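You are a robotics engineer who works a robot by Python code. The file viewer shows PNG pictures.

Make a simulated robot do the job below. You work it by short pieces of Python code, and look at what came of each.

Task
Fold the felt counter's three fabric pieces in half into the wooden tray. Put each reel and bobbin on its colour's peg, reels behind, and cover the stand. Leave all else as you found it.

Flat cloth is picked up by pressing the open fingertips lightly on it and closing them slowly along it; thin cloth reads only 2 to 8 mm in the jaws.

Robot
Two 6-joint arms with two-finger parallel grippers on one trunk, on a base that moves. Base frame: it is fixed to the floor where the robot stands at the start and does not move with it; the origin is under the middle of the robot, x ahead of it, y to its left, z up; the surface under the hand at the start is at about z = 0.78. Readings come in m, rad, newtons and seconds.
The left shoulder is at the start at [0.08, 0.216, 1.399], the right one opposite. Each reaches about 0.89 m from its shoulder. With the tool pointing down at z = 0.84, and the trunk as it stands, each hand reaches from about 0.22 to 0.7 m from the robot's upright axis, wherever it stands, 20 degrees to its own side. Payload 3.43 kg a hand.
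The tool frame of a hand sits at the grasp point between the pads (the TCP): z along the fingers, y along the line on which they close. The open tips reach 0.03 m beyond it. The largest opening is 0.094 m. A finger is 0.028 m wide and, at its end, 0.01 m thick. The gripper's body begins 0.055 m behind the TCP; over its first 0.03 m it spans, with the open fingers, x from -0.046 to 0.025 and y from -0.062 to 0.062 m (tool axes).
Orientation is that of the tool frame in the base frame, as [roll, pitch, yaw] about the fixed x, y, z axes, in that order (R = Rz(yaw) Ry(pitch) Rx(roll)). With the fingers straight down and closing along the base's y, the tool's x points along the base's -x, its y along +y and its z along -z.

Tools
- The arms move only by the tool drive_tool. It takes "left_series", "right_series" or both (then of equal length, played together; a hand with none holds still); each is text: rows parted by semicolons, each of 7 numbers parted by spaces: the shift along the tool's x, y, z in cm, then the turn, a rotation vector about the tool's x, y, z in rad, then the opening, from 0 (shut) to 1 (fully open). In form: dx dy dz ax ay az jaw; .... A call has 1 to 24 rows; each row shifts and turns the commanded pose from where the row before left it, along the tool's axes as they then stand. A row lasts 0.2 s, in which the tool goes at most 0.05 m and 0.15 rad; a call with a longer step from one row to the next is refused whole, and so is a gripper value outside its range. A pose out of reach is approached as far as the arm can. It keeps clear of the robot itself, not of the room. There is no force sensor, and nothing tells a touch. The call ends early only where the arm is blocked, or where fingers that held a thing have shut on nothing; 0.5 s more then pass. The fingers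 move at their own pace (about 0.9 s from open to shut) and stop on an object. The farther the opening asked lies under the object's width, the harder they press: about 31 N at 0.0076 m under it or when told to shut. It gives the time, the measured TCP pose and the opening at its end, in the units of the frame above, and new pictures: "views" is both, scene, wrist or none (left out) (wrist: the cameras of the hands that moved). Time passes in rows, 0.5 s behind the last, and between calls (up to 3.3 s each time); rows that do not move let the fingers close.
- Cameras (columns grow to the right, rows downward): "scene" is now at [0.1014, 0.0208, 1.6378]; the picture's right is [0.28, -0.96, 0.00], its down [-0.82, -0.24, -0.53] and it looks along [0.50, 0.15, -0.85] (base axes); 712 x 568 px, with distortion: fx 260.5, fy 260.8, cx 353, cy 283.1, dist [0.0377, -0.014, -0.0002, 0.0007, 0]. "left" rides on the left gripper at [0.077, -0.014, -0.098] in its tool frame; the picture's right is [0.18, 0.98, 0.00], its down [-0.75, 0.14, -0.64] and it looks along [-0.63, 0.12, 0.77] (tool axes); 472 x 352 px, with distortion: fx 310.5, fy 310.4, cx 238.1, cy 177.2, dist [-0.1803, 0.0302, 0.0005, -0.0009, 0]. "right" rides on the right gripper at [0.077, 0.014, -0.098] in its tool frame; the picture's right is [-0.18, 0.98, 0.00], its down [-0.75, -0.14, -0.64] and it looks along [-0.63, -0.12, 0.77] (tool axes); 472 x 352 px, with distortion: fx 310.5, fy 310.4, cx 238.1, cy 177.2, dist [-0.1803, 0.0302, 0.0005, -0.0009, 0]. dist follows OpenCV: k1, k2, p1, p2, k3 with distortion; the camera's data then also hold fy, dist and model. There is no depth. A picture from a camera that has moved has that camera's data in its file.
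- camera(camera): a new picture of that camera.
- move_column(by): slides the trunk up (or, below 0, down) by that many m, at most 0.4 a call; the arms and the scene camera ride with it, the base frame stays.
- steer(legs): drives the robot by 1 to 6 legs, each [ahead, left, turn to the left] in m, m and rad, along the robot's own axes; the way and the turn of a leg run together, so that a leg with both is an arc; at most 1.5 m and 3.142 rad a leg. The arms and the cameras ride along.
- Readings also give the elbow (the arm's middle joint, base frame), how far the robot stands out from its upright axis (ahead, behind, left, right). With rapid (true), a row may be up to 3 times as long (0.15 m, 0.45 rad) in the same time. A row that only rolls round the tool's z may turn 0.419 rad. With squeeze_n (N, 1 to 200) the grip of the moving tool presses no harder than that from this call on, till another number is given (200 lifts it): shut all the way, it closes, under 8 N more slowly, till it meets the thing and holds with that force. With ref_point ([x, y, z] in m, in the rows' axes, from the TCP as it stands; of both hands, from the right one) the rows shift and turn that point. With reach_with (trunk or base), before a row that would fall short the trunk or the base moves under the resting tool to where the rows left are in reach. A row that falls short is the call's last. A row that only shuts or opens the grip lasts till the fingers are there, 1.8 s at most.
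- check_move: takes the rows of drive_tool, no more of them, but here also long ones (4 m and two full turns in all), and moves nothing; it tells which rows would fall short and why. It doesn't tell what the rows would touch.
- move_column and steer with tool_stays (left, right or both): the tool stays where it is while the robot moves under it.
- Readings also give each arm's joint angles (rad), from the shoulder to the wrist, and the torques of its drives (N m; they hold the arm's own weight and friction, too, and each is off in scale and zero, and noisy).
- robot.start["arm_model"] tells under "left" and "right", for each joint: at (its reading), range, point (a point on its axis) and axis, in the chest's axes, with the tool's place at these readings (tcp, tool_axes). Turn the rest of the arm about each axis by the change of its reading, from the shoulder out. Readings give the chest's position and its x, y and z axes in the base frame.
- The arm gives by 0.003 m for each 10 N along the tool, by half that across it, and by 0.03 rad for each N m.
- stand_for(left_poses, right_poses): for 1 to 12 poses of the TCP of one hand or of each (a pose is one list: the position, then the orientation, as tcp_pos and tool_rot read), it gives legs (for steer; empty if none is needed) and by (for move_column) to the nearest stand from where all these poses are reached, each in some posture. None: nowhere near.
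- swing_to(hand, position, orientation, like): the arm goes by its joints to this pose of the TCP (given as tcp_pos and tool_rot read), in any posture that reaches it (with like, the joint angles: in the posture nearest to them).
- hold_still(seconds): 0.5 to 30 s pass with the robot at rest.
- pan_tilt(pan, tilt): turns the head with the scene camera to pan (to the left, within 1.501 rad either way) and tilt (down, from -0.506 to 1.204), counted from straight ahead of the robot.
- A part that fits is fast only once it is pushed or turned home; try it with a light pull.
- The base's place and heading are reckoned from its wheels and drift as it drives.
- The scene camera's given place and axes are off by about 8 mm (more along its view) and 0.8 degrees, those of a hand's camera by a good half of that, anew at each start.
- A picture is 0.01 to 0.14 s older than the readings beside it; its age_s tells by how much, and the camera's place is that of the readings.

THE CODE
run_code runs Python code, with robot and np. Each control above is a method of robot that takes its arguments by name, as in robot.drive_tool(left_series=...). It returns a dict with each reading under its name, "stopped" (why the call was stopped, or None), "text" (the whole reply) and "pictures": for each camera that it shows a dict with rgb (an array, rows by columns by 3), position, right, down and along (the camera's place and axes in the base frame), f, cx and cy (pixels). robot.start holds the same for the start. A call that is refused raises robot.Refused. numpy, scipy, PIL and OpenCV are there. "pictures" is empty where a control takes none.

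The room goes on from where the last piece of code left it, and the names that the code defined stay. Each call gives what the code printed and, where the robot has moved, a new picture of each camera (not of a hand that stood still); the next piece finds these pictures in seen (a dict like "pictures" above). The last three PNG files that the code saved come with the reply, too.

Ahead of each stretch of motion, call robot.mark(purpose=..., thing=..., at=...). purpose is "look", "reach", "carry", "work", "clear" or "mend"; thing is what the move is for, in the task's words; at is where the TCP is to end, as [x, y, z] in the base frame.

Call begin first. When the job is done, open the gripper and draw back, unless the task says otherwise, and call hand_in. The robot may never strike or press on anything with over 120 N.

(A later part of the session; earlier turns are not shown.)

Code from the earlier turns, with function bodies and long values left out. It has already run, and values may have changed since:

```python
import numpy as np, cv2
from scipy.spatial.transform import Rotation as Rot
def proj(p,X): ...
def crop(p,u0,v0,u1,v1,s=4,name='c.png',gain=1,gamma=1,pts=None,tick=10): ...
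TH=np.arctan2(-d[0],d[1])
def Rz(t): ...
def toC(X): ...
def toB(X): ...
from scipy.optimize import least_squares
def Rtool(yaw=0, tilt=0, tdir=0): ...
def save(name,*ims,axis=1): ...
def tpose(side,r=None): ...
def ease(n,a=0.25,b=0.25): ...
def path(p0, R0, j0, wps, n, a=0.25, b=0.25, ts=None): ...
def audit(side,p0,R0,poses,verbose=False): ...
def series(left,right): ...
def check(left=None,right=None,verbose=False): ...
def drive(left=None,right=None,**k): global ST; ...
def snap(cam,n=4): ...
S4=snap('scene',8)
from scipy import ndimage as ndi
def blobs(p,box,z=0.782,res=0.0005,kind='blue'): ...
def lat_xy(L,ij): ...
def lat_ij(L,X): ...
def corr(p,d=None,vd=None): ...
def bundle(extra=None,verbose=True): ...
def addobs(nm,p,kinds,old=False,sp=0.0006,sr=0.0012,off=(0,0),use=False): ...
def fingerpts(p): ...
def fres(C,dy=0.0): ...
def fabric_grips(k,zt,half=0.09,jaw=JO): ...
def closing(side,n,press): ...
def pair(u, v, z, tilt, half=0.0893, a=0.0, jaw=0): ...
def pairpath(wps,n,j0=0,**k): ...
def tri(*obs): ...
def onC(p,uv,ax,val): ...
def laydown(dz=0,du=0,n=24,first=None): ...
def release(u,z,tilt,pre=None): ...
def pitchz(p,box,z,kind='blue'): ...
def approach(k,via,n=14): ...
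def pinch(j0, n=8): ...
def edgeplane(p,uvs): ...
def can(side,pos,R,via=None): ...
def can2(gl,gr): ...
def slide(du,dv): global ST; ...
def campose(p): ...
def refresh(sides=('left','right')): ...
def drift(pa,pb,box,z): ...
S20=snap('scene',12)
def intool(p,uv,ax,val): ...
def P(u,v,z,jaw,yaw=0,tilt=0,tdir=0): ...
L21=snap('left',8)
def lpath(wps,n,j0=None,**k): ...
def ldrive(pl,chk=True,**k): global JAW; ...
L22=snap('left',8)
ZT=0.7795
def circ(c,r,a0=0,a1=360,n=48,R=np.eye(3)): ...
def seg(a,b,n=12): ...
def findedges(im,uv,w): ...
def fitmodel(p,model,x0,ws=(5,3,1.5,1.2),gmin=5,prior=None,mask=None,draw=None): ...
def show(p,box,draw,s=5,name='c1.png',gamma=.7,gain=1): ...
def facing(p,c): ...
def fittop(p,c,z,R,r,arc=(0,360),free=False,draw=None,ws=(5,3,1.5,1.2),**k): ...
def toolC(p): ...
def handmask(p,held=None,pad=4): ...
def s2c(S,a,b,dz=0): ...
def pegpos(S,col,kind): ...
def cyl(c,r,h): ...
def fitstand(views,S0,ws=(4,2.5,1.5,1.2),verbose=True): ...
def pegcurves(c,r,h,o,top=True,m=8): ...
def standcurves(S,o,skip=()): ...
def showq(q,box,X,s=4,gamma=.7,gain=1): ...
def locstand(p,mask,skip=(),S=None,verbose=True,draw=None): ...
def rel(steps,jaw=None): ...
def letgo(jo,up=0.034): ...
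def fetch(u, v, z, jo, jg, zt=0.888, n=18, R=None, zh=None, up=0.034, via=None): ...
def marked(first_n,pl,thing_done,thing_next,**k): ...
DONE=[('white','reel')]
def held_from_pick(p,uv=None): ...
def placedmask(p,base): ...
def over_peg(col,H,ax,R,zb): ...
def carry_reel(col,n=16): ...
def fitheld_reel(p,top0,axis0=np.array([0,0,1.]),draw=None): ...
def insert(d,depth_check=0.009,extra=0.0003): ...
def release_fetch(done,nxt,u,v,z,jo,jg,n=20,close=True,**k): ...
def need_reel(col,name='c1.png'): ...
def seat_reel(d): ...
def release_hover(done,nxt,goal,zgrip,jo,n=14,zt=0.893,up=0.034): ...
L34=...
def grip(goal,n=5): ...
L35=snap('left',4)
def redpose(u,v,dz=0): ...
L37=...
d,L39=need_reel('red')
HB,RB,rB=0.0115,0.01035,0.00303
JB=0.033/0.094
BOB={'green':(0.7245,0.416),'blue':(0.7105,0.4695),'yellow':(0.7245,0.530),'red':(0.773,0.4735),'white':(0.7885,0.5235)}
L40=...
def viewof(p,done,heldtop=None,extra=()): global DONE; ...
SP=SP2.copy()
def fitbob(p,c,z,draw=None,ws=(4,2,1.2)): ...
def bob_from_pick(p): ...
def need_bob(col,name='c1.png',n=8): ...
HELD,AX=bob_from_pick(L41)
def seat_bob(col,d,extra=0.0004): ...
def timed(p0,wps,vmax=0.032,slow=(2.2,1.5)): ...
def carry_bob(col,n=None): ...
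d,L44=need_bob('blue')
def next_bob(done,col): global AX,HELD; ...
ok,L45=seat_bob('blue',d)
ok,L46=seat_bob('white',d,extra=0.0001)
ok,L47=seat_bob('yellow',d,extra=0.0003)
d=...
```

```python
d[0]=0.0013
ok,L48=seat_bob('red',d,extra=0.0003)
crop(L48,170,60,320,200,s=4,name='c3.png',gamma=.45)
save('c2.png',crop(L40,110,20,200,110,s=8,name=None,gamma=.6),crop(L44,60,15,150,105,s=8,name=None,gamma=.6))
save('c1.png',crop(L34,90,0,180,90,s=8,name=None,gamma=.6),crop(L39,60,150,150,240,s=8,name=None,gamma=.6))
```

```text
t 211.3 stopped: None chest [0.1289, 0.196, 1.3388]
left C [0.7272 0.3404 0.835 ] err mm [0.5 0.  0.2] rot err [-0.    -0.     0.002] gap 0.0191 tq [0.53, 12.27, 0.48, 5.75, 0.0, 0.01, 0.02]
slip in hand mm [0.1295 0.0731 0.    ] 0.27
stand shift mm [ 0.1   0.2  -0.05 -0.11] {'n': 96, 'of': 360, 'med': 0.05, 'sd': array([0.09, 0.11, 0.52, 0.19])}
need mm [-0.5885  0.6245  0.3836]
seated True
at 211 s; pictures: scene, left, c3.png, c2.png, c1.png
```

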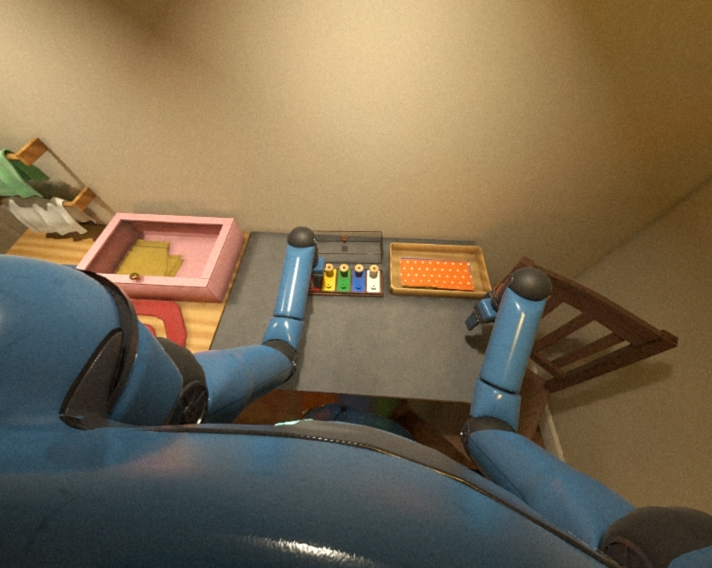

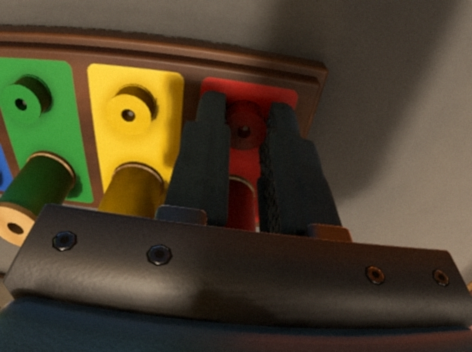

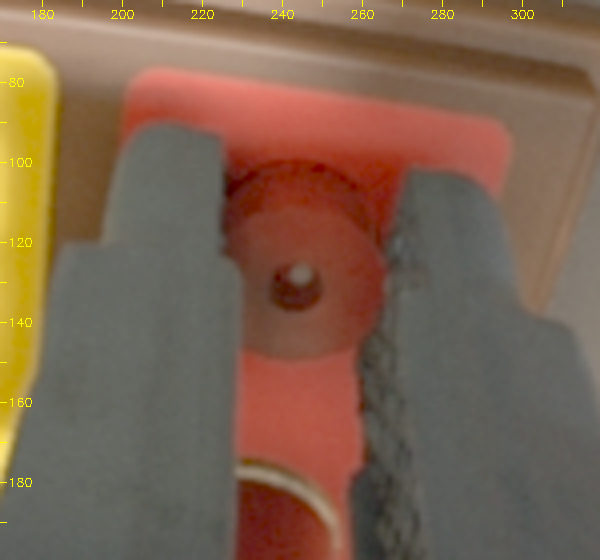

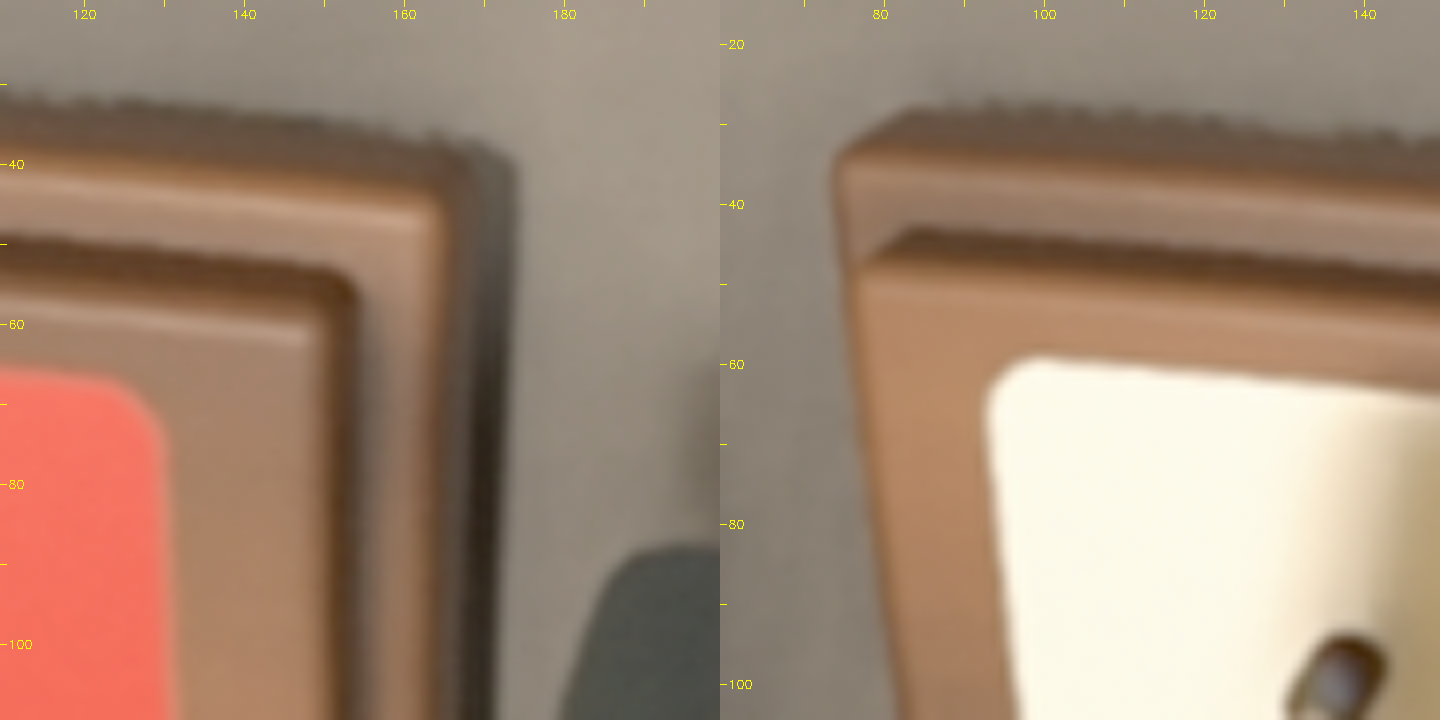

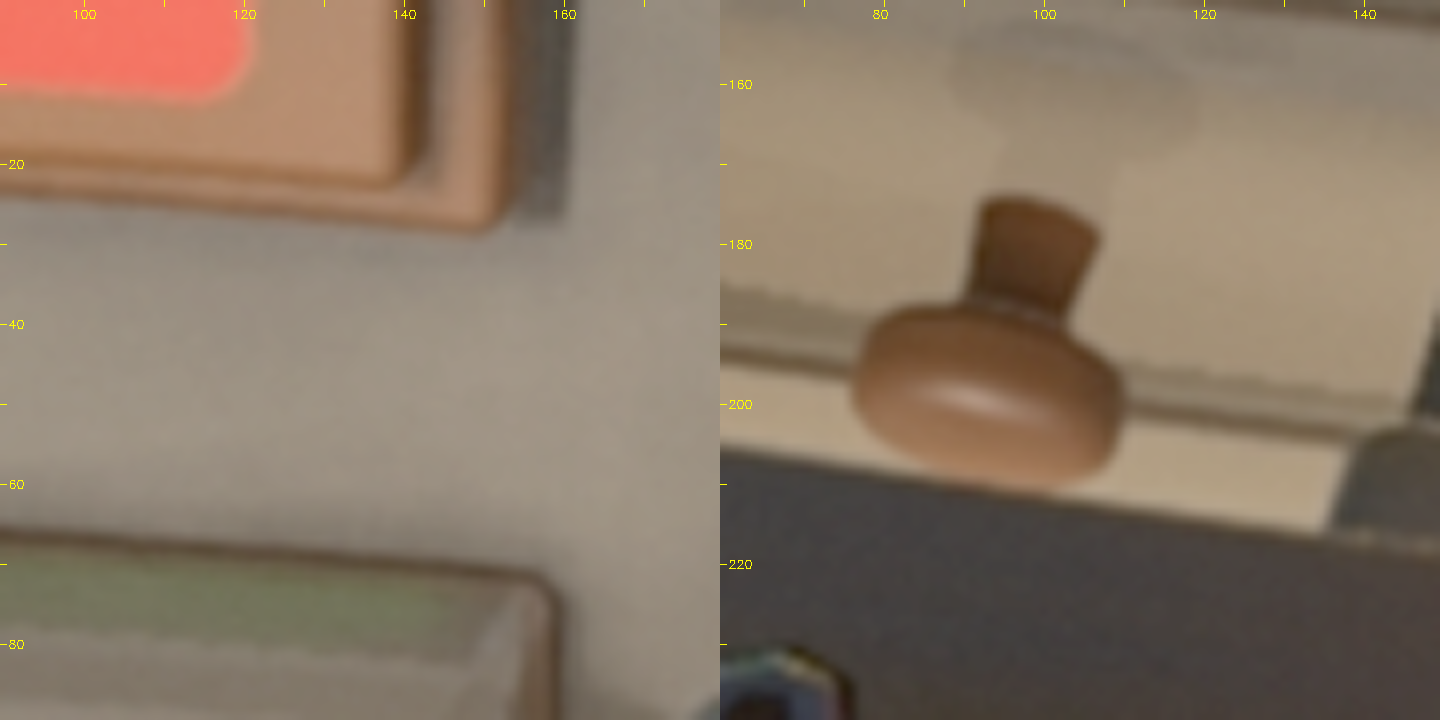

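```python
def c2s(X,S=None):
    S=SP if S is None else S; X=np.array(X)-[S[0],S[1],0]; return (X@Rz(S[2])*1000).round(1)
print('raised top',c2s(onC(L40,[(152,58)],2,0.802)),c2s(onC(L44,[(76.5,47.5)],2,0.802)),c2s(onC(L34,[(140.5,22.5)],2,0.802)),c2s(onC(L21,[(98,107.5),(428,99)],2,0.802)))
for z in(0.790,0.792,0.794): print(z,'raised foot',c2s(onC(L40,[(154.5,54.5)],2,z)),c2s(onC(L44,[(83,43)],2,z)),'ledge',c2s(onC(L40,[(165.5,43)],2,z)),c2s(onC(L44,[(74,34.5)],2,z)),c2s(onC(L34,[(152.5,28)],2,z)))
# cover: thin dark lines
def findlines(im,uv,w):
    t=np.gradient(uv,axis=0); t/=np.linalg.norm(t,axis=1)[:,None]+1e-12; nr=np.c_[t[:,1],-t[:,0]]
    s=np.arange(-w-4,w+4.01,0.25); prof=0
    for k in(-1.5,-0.5,0.5,1.5):
        X=(uv+k*t)[:,None,:]+s[None,:,None]*nr[:,None,:]
        prof=prof+cv2.remap(im,X[...,0].astype(np.float32),X[...,1].astype(np.float32),cv2.INTER_CUBIC,borderMode=cv2.BORDER_REPLICATE).mean(2)/4
    g=ndi.gaussian_filter1d(prof,4.5,axis=1,order=2)*40; g[:,abs(s)>w]=-9
    i=np.clip(np.argmax(g,axis=1),1,len(s)-2); r=np.arange(len(uv)); off=s[i]
    ok=(abs(off)<w-0.2)&(uv[:,0]>3)&(uv[:,1]>3)&(uv[:,0]<im.shape[1]-4)&(uv[:,1]<im.shape[0]-4)
    return uv+off[:,None]*nr,nr,g[r,i]*ok
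def boxlines(c,R,a,b,h,which='bt',n=30):
    out=[]
    for k,z in(('b',0),('t',h)):
        if k not in which: continue
        K=[np.array(c)+R@np.array([sa*a,sb*b,z]) for sa,sb in((-1,-1),(-1,1),(1,1),(1,-1))]
        for i in range(4):
            A,B=K[i],K[(i+1)%4]; out.append(seg(A+0.04*(B-A),B-0.04*(B-A),n if i%2==0 else n//2))
    return out
def fitlines(views,model,x0,ws=(5,3,2),prior=None,gmin=3):
    x=np.array(x0,float)
    for w in ws:
        data=[]
        for p,mask in views:
            q=corr(p); im=p['rgb'].astype(np.float32); E=[findlines(im,proj(q,toB(c)),w) for c in model(x)]
            pts,nr,g=[np.concatenate([e[k] for e in E]) for k in range(3)]; data.append((q,pts,nr,(g>gmin)&mask(pts)))
        def f(x):
            X=toB(np.concatenate(model(x))); r=[(((proj(q,X)-pts)*nr).sum(1))[ok]/0.4 for q,pts,nr,ok in data]
            return np.concatenate(r+([prior(x)] if prior else []))
        s=least_squares(f,x,loss='cauchy',x_scale=0.001); x=s.x
    print('n',[int(d[3].sum()) for d in data],'med',round(np.median(abs(s.fun))*.4,2),'sd',(np.sqrt(np.diag(np.linalg.pinv(s.jac.T@s.jac)))*1000).round(2))
    return x
cm=lambda x:boxlines([x[0],x[1],x[6]],Rz(x[2]),x[3],x[4],x[5])
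CV=fitlines([(p,handmask(p)) for p in(L21,L22,L34,L37,L35)],cm,[0.897,0.246,0.045,0.053,0.137,0.058,0.7815]); print(CV)
D=[(np.concatenate(cm(CV)),None)]
save('c1.png',show(L21,(60,90,472,250),D,s=3,name=None),show(L34,(0,40,412,200),D,s=3,name=None),axis=0)
print('knob head',tri((L39,(93,198.5)),(S20,(344,237.5))),'knob foot',onC(L21,[(271.5,217)],2,0.84),onC(L39,[(99.5,178.5)],2,0.84))
```

```text
raised top [-72.7 135.8 802. ] [ -72.2 -133.6  802. ] [ 27.7 136.2 802. ] [[  26.8 -134.9  802. ]
 [  27.   134.2  802. ]]
0.79 raised foot [-70.1 134.2 790. ] [ -70.5 -135.6  790. ] ledge [-76.3 139.2 790. ] [ -74.8 -140.1  790. ] [ 33.1 139.7 790. ]
0.792 raised foot [-70.9 134.7 792. ] [ -71.2 -134.7  792. ] ledge [-76.9 139.6 792. ] [ -75.4 -139.1  792. ] [ 32.6 140.1 792. ]
0.794 raised foot [-71.6 135.1 794. ] [ -71.9 -133.7  794. ] ledge [-77.5 140.  794. ] [ -76.  -138.1  794. ] [ 32.  140.6 794. ]
n [74, 41, 35, 24, 19] med 0.23 sd [0.13 0.18 0.72 0.08 0.17 0.12 0.13]
[0.8964 0.2443 0.0483 0.0544 0.1393 0.0577 0.782 ]
knob head (array([0.8976, 0.2446, 0.8602]), [1.1, 1.1]) knob foot [0.8984 0.2446 0.84  ] [0.9027 0.2423 0.84  ]
at 211 s; pictures: c1.png
```

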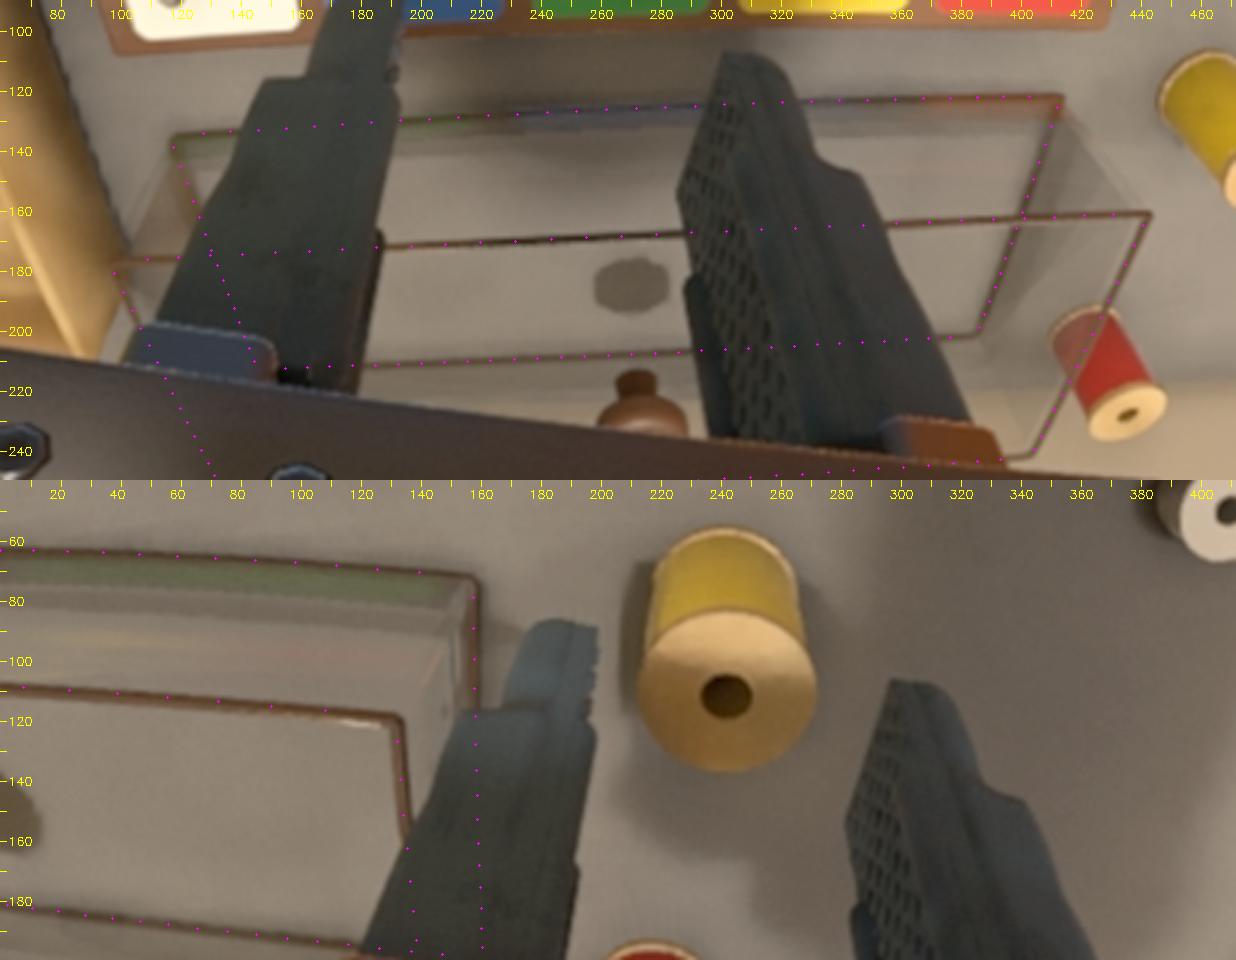

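```python
TK=0.25; JK=0.042/0.094
def knobpose(u,v,dz=0):
    R=Rtool(0.04,TK,0.04); return (toB([u,v+0.0006,0.860+dz])-0.0185*R[:,2],R,JK)
if ok:
    p,R0=tpose('left'); c=toC(p)
    robot.mark(purpose='clear',thing='red bobbin',at=(p+[0,0,0.03]).tolist())
    ldrive([(p,R0,JB)],chk=False); DONE.append(('red','bobbin'))
    g=knobpose(CV[0]-0.007,CV[1],0.028)
    wps=[(p+[0,0,0.025],R0,JB),P(c[0]+0.004,c[1]-0.006,0.885,JK,0.005,0.05),P(0.79,0.30,0.908,JK,0.02,0.15),g]
    robot.mark(purpose='reach',thing='cover',at=knobpose(CV[0],CV[1])[0].tolist())
    r=ldrive(path(p,R0,JB,wps,14,a=0.15,b=0.3,ts=[0,0.18,0.36,0.64,1]))
    L49=snap('left',8); S49=snap('scene',8)
    CV2=fitlines([(L49,handmask(L49))],lambda x:cm(np.r_[x,CV[3:]]),CV[:3]); print(CV2)
    show(L49,(0,0,472,250),[(np.concatenate(cm(np.r_[CV2,CV[3:]])),None),(circ([CV2[0],CV2[1],0.860],0.013),None)],s=3,gamma=.6)
```

```text
t 212.1 stopped: None chest [0.1288, 0.196, 1.3388]
left C [0.7273 0.3405 0.8348] err mm [ 0.1  0.1 -0.2] rot err [0. 0. 0.] gap 0.0331 tq [0.7, 13.07, 0.44, 5.57, -0.05, -0.06, -0.01]
left rows 14 step 0.026 turn 0.031 D 0.608 j6 -1.926 j7 0.25 elbow z 0.997
t 215.3 stopped: None chest [0.129, 0.1959, 1.3388]
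left C [0.8852 0.2442 0.9067] err mm [ 0.4 -0.5  0.8] rot err [ 0.001  0.004 -0.006] gap 0.0421 tq [0.59, 18.85, 0.3, 5.87, -0.09, 0.17, 0.01]
n [86] med 0.25 sd [0.07 0.09 0.76]
[0.8967 0.2445 0.0505]
at 215 s; pictures: scene, left, c1.png
```

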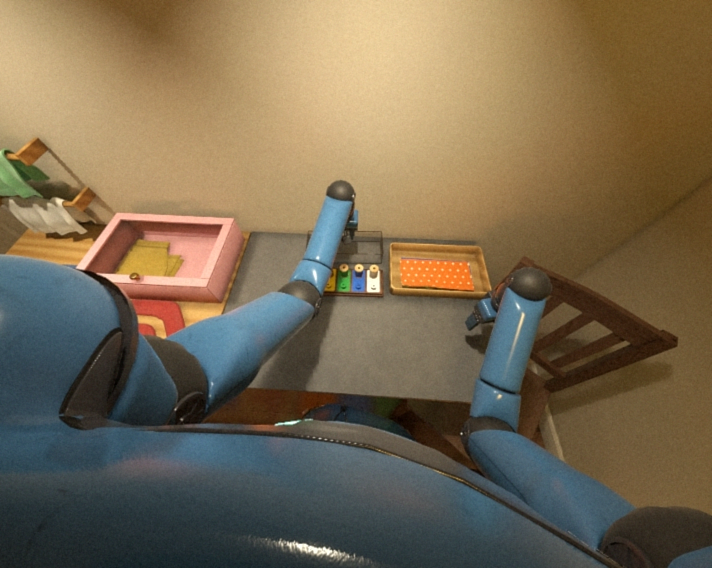

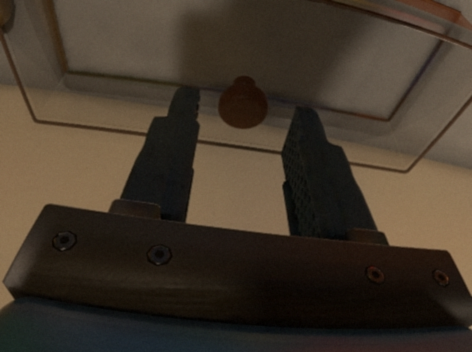

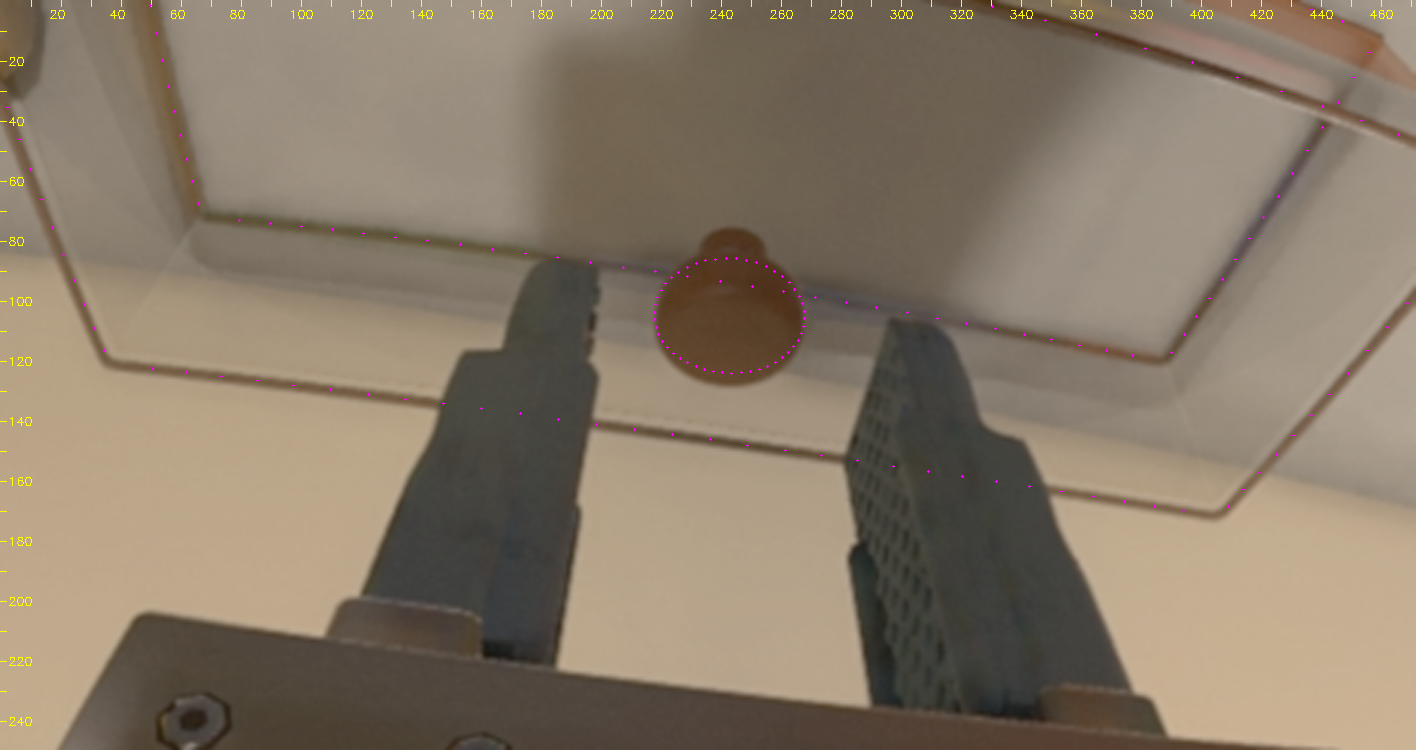

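```python
pl=lpath([knobpose(CV2[0],CV2[1])],6,a=0.25,b=0.5); pl+=[(pl[-1][0],pl[-1][1],0)]
r=ldrive(pl,squeeze_n=28)
L50=snap('left',6)
def cover6(p,x0,extra_mask=None):
    m=handmask(p,circ([-0.002,0,0.0185],0.016)); mk=m if extra_mask is None else (lambda uv:m(uv)&extra_mask(uv))
    mod=lambda x:boxlines(x[:3],Rot.from_rotvec(x[3:6]).as_matrix(),CV[3],CV[4],CV[5])
    x=fitlines([(p,mk)],mod,x0,prior=lambda x:(x-x0)/np.r_[[0.01]*3,[0.05]*3]); print('cover',x.round(4)); return x,np.concatenate(mod(x))
C50,X=cover6(L50,np.array([CV2[0],CV2[1],CV[6],0,0,CV2[2]]))
t,R=toolC(L50); CT=R.T@(C50[:3]-t); CR=R.T@Rot.from_rotvec(C50[3:]).as_matrix()
SC=s2c(SP,-0.0222,0); print(SC,CT)
def cover_goal(zline,c=SC,yaw=SP[2]):
    Rc=Rz(yaw)@CR.T; return (toB(np.array([c[0],c[1],zline])-Rc@CT),Rz(TH)@Rc,0)
if r['stopped'] is None and 0.021<r['left_finger_gap']<0.028:
    p,R0=tpose('left'); g=cover_goal(0.858); c=toC(p); e=toC(g[0])
    robot.mark(purpose='carry',thing='cover',at=cover_goal(0.7945)[0].tolist())
    wps=[(toB(c+[-0.002,0,0.045]),R0,0),(toB([c[0]-0.025,c[1]-0.001,e[2]+0.006]),R0,0),(toB([e[0]+0.04,e[1]+0.002,e[2]+0.008]),g[1],0),g]
    r=ldrive(lpath(wps,16,a=0.25,b=0.3,ts=[0,0.25,0.46,0.76,1]))
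    L51=snap('left',6); S51=snap('scene',8)
    t,R=toolC(L51); x0=np.r_[t+R@CT,Rot.from_matrix(R@CR).as_rotvec()]; print('rigid',x0.round(4))
    C51,X=cover6(L51,x0)
    show(L51,(0,0,472,250),[(X,None)],s=3,gamma=.6)
```

```text
left rows 7 step 0.007 turn 0.002 D 0.626 j6 -1.552 j7 0.25 elbow z 1.069
t 217.8 stopped: None chest [0.1286, 0.196, 1.3388]
left C [0.8911 0.2449 0.8778] err mm [-1.   0.  -0.1] rot err [ 0.002 -0.005  0.003] gap 0.025 tq [0.28, 18.9, 0.33, 5.82, -0.1, 0.26, 0.03]
n [71] med 0.07 sd [0.15 0.31 0.14 2.02 1.31 2.04]
cover [ 0.8959  0.2444  0.7821 -0.0003 -0.0011  0.0481]
[0.7552 0.2372 0.8027] [ 0.0191 -0.0012  0.0938]
left rows 16 step 0.023 turn 0.005 D 0.623 j6 -1.920 j7 0.28 elbow z 1.006
t 221.3 stopped: None chest [0.1291, 0.1961, 1.3388]
left C [0.7506 0.2384 0.9535] err mm [ 0.5  0.4 -0.1] rot err [-0.001 -0.001  0.003] gap 0.025 tq [0.31, 15.51, 0.44, 5.67, -0.19, 0.31, 0.04]
rigid [ 0.7553  0.2376  0.8578 -0.0014 -0.0011  0.0296]
n [79] med 0.26 sd [0.17 0.37 0.16 2.39 1.35 2.28]
cover [ 0.7554  0.2374  0.858  -0.0014 -0.0031  0.0302]
at 221 s; pictures: scene, left, c1.png
```

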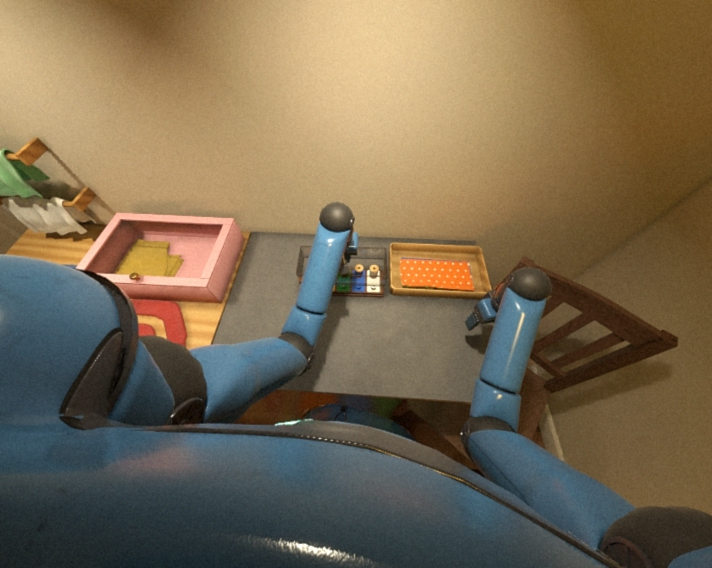

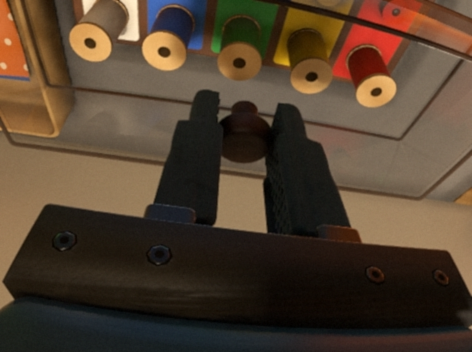

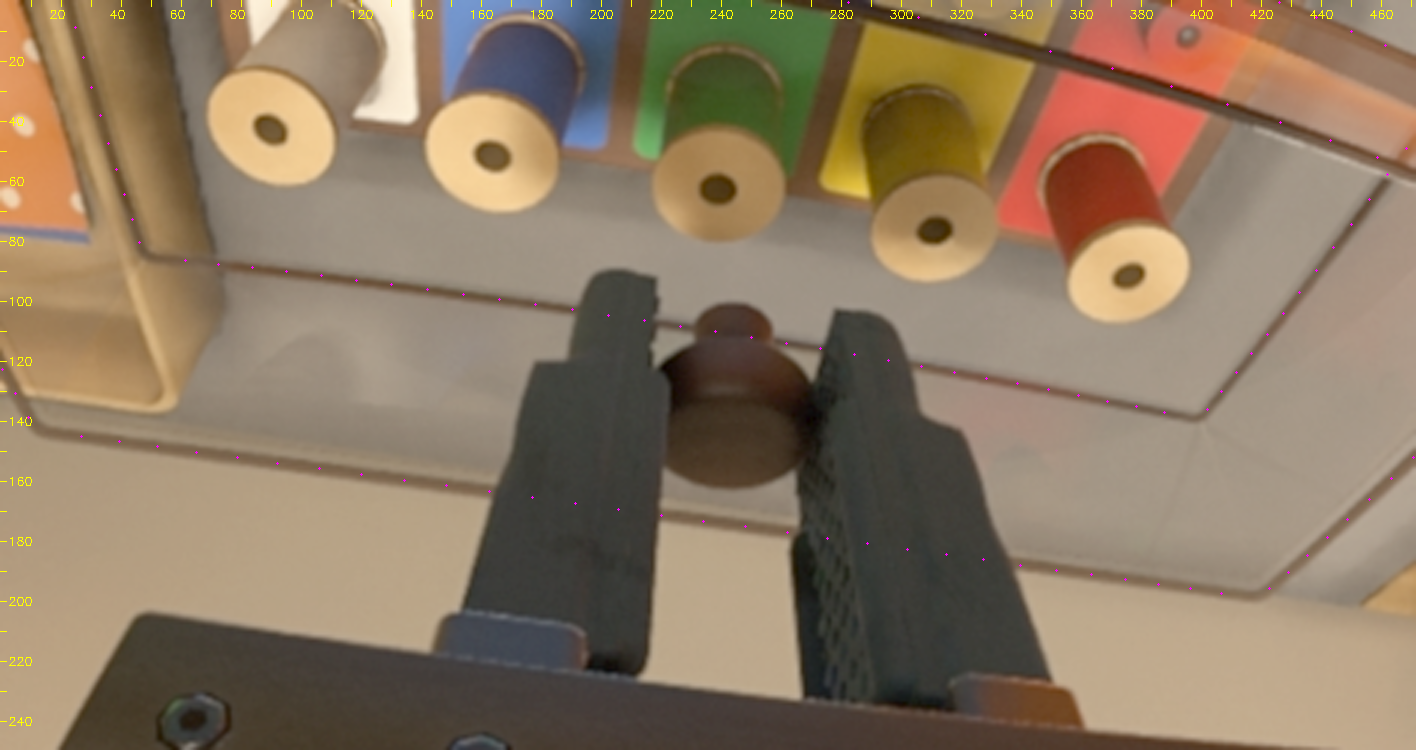

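```python
g1=cover_goal(0.812,SC+[-0.0002,-0.0002,0]); g2=cover_goal(0.7935,SC+[-0.0002,-0.0002,0])
r=ldrive(lpath([g1,g2],11,a=0.2,b=0.3,ts=[0,0.55,1]))
L52=snap('left',6); S52=snap('scene',10)
t,R=toolC(L52); x0=np.r_[t+R@CT,Rot.from_matrix(R@CR).as_rotvec()]; print('rigid',x0.round(4))
C52,X=cover6(L52,x0)
show(L52,(0,0,472,250),[(X,None)],s=3,gamma=.6)
crop(S52,290,240,400,305,s=10,name='c2.png',tick=5);
```

```text
left rows 11 step 0.010 turn 0.001 D 0.499 j6 -1.906 j7 0.30 elbow z 0.997
t 223.7 stopped: None chest [0.1289, 0.1961, 1.3389]
left C [0.7503 0.2376 0.8917] err mm [ 0.3 -0.2  2.6] rot err [-0.001 -0.003  0.003] gap 0.025 tq [0.16, 10.8, 0.36, 4.81, 0.12, -0.09, 0.04]
rigid [ 0.7553  0.2368  0.796  -0.0011 -0.0031  0.0294]
n [66] med 0.18 sd [0.19 0.25 0.14 2.06 1.52 2.2 ]
cover [ 0.7538  0.2376  0.797  -0.0048  0.0083  0.0248]
at 224 s; pictures: scene, left, c1.png, c2.png
```

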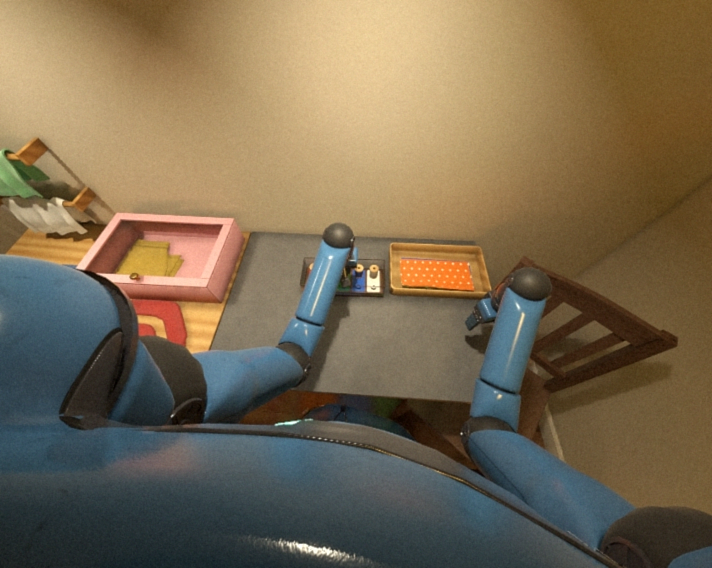

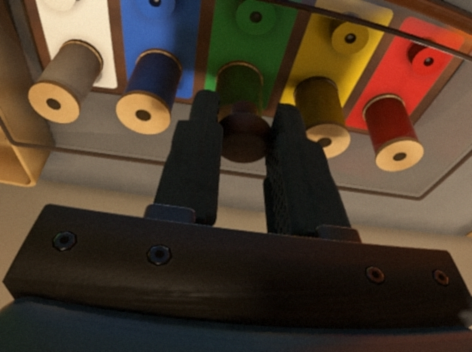

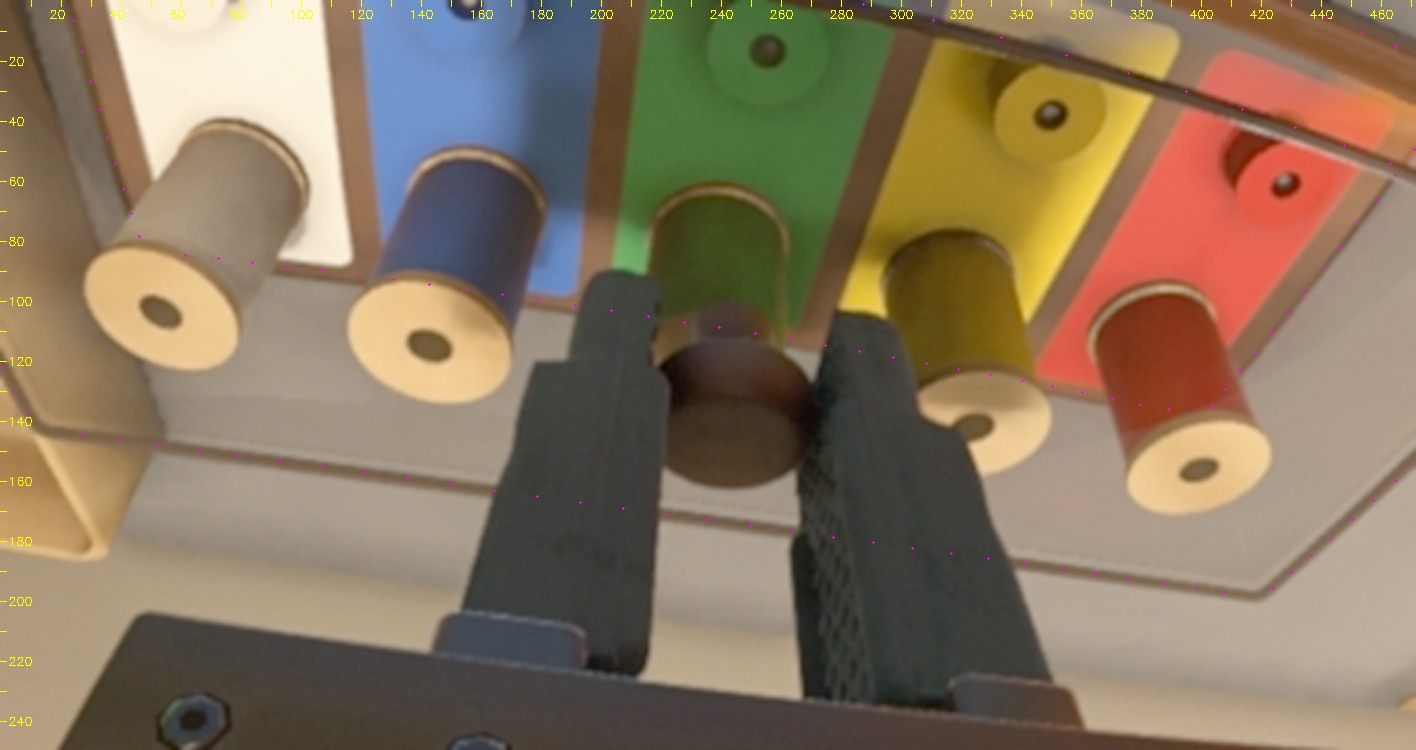

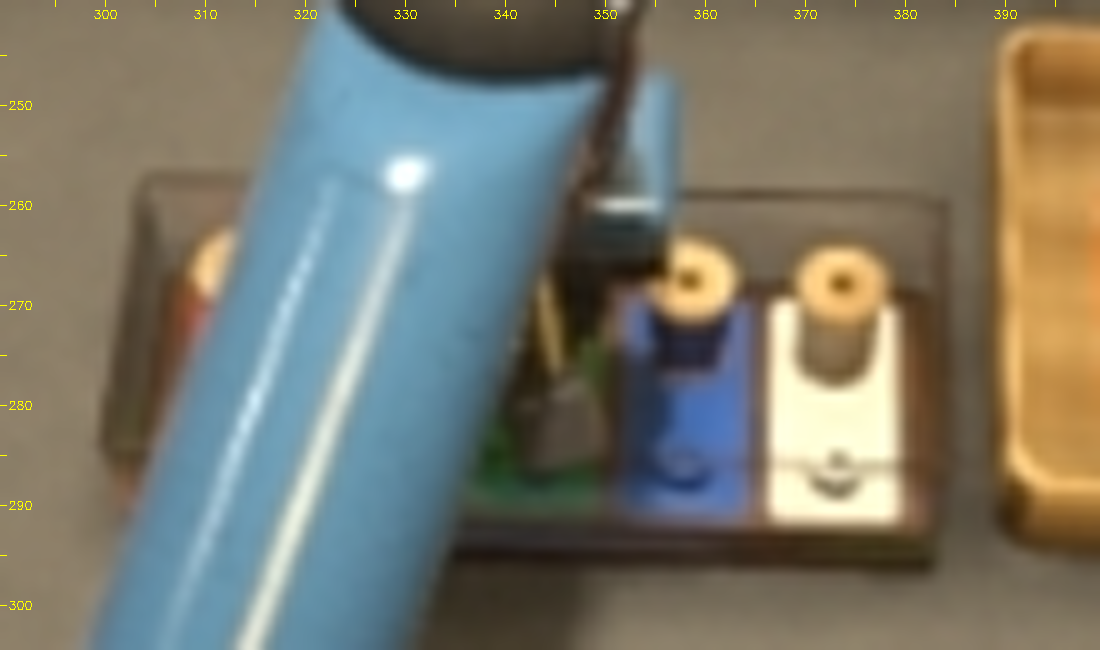

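```python
p,R0=tpose('left'); c=toC(p)
g=P(0.60,0.44,0.915,1.0,0,0.25)
robot.mark(purpose='clear',thing='cover',at=g[0].tolist())
j=0.05/0.094
pl=[(p,R0,j)]+path(p,R0,j,[(toB(c+[-0.008,0,0.036]),R0,j),P(0.70,0.29,0.94,0.8,0.015,0.27),g],14,a=0.2,b=0.3,ts=[0,0.26,0.52,1])
r=ldrive(pl)
L53=snap('left',6); S53=snap('scene',20)
crop(S53,285,235,500,310,s=7,name='c2.png',tick=10)
crop(S53,60,150,700,430,s=2,name='c1.png',tick=20);
```

```text
left rows 15 step 0.034 turn 0.006 D 0.498 j6 -1.937 j7 0.30 elbow z 0.975
t 227.7 stopped: None chest [0.1287, 0.196, 1.3388]
left C [0.6001 0.4407 0.9128] err mm [ 0.1  0.7 -2.2] rot err [ 0.002  0.002 -0.005] gap 0.0928 tq [-0.08, 6.03, 0.65, 5.43, -0.11, 0.16, 0.06]
at 228 s; pictures: scene, left, c2.png, c1.png
```

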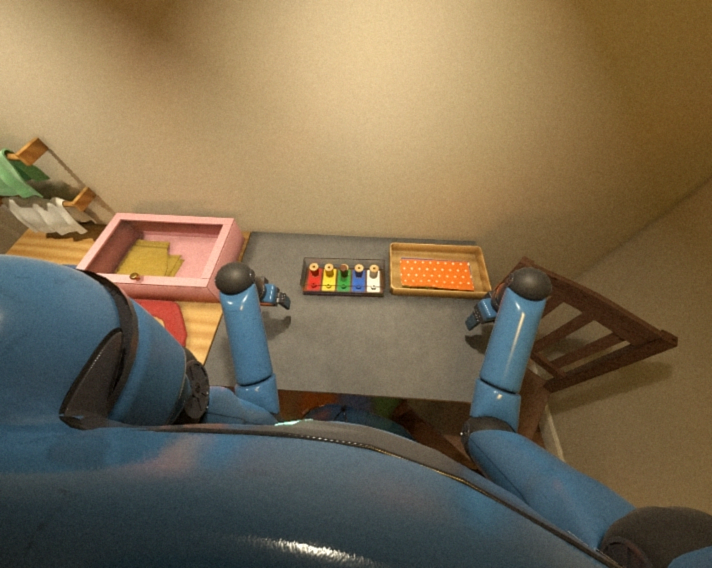

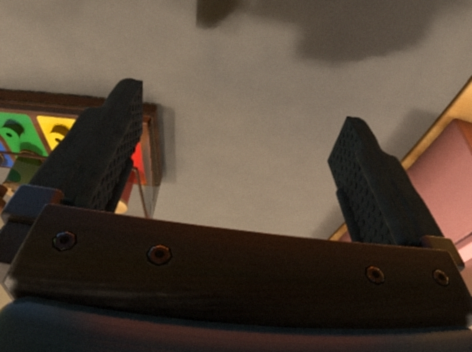

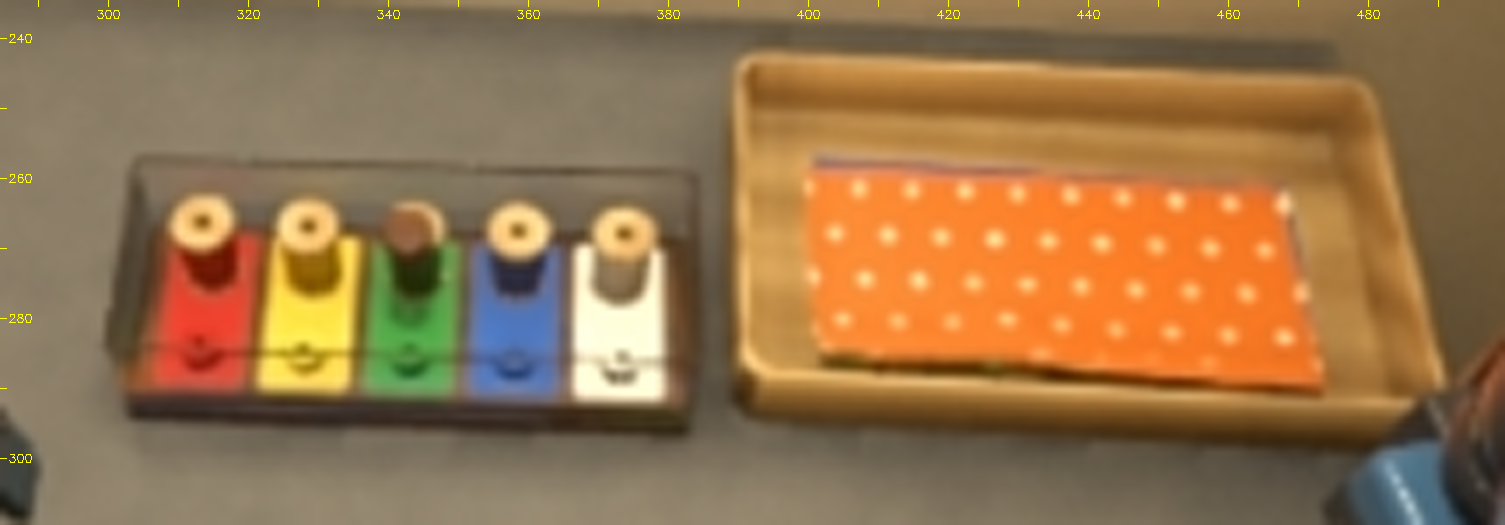

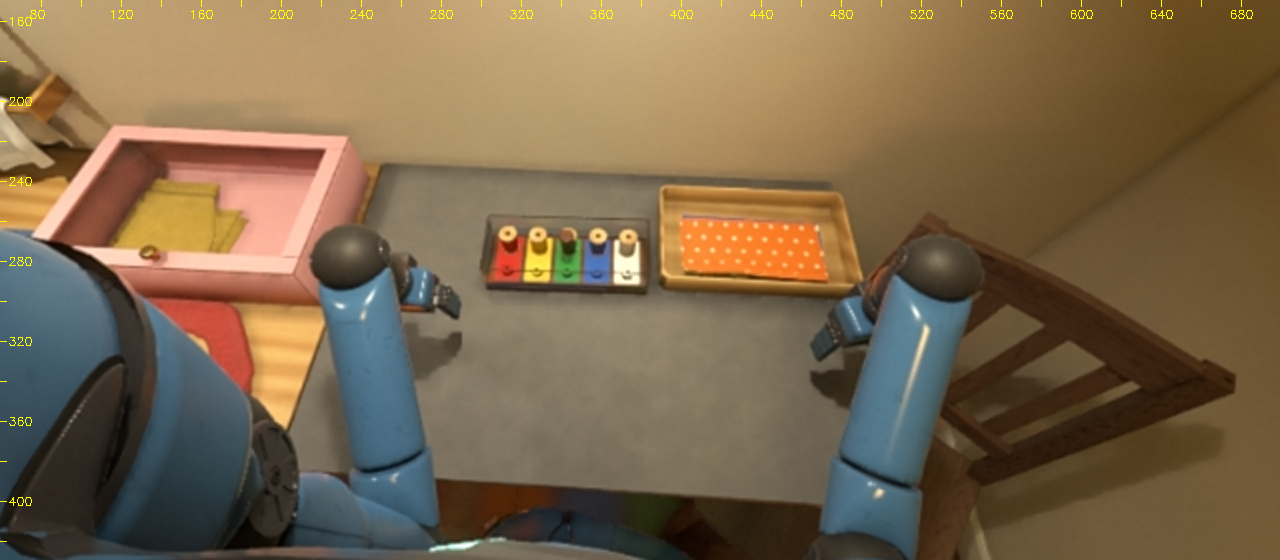

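```python
X=np.concatenate(boxlines([SC[0],SC[1],0.796],Rz(SP[2]),CV[3],CV[4],CV[5]))
save('c1.png',show(S53,(292,248,392,302),[(X,None)],s=12,name=None),show(L53,(0,70,200,230),[(X,None)],s=6,name=None,gamma=.55),axis=0)
for nm,box,z in(('pink box',(0.66,0.97,0.66,1.1),0.877),('tray rim',(0.88,0.97,-0.28,0.09),0.817),('chair',(0.45,0.62,-0.6,-0.42),0.9)): print(nm,drift(S4,S53,box,z))
```

```text
pink box (0.9831141217050011, np.float32(-0.4146998), np.float32(0.31825784))
tray rim (0.9861543097832907, np.float32(-0.70552397), np.float32(1.3225418))
chair (0.9905817738619435, np.float32(-0.22961211), np.float32(0.48455077))
at 228 s; pictures: c1.png
```

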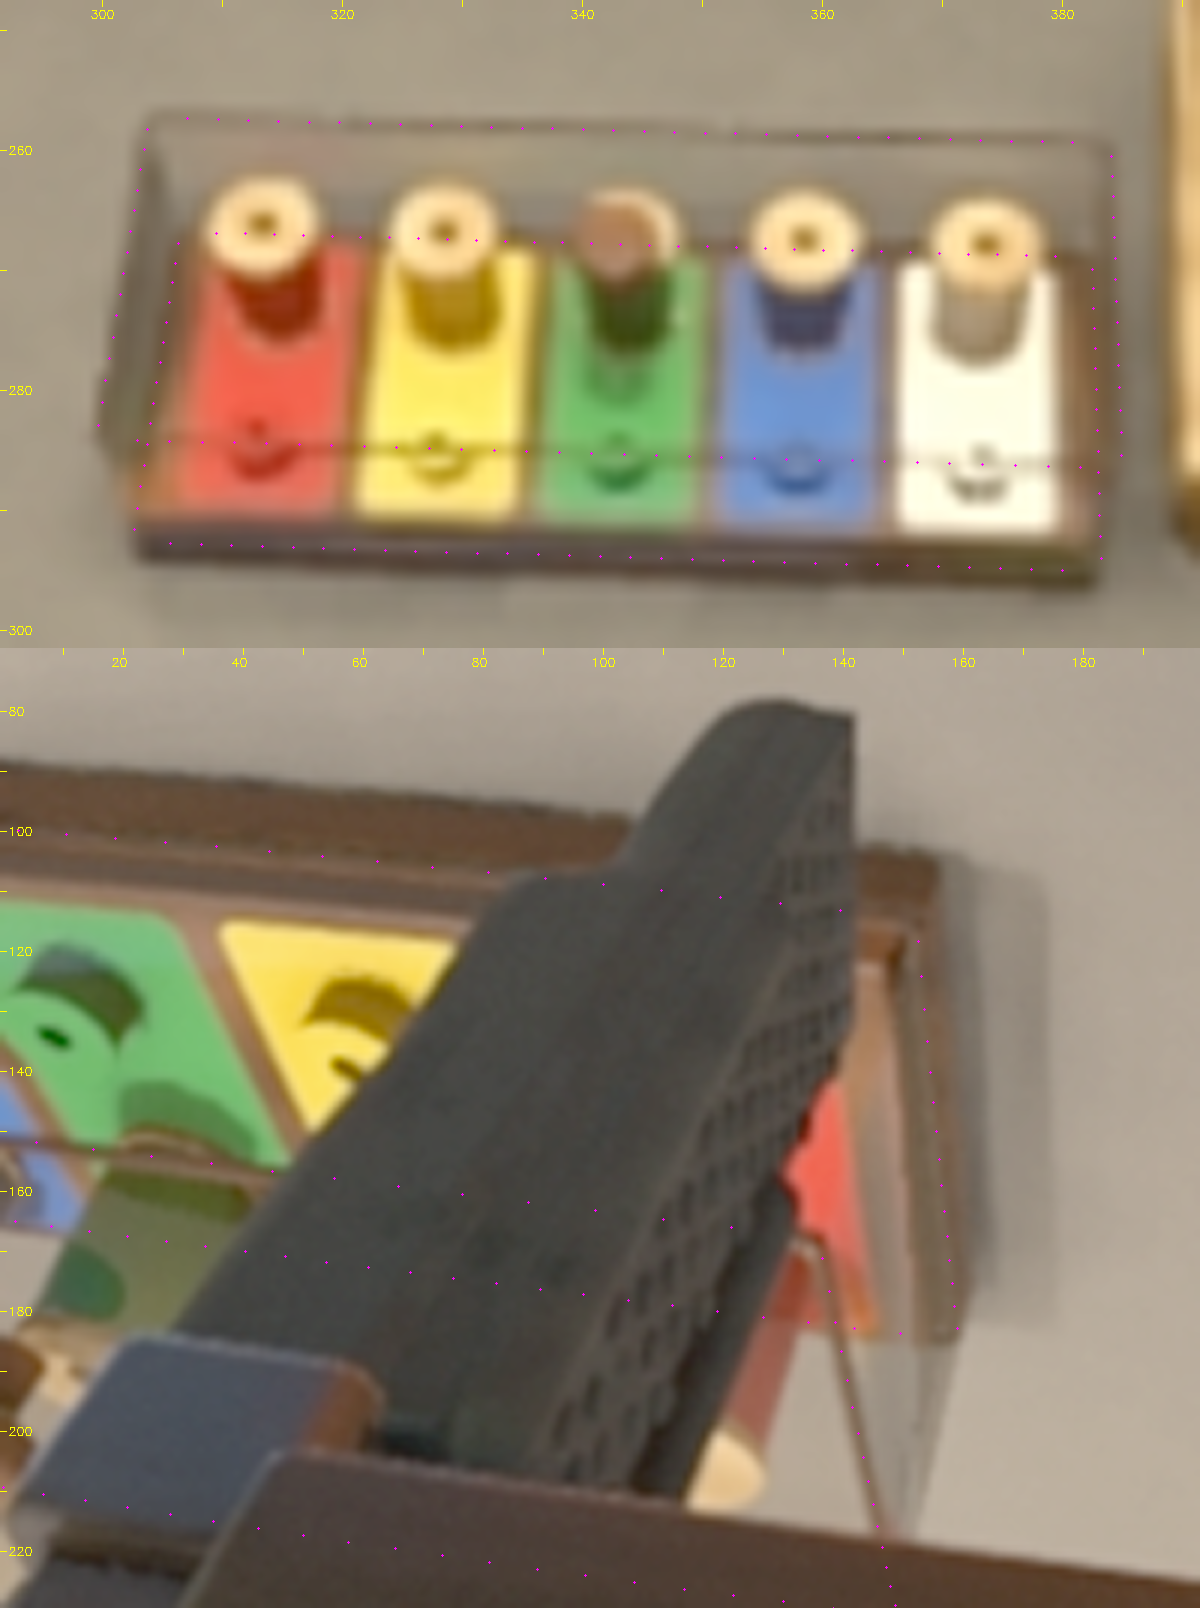

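Request:
hand_in()

```text
Handed in.
```

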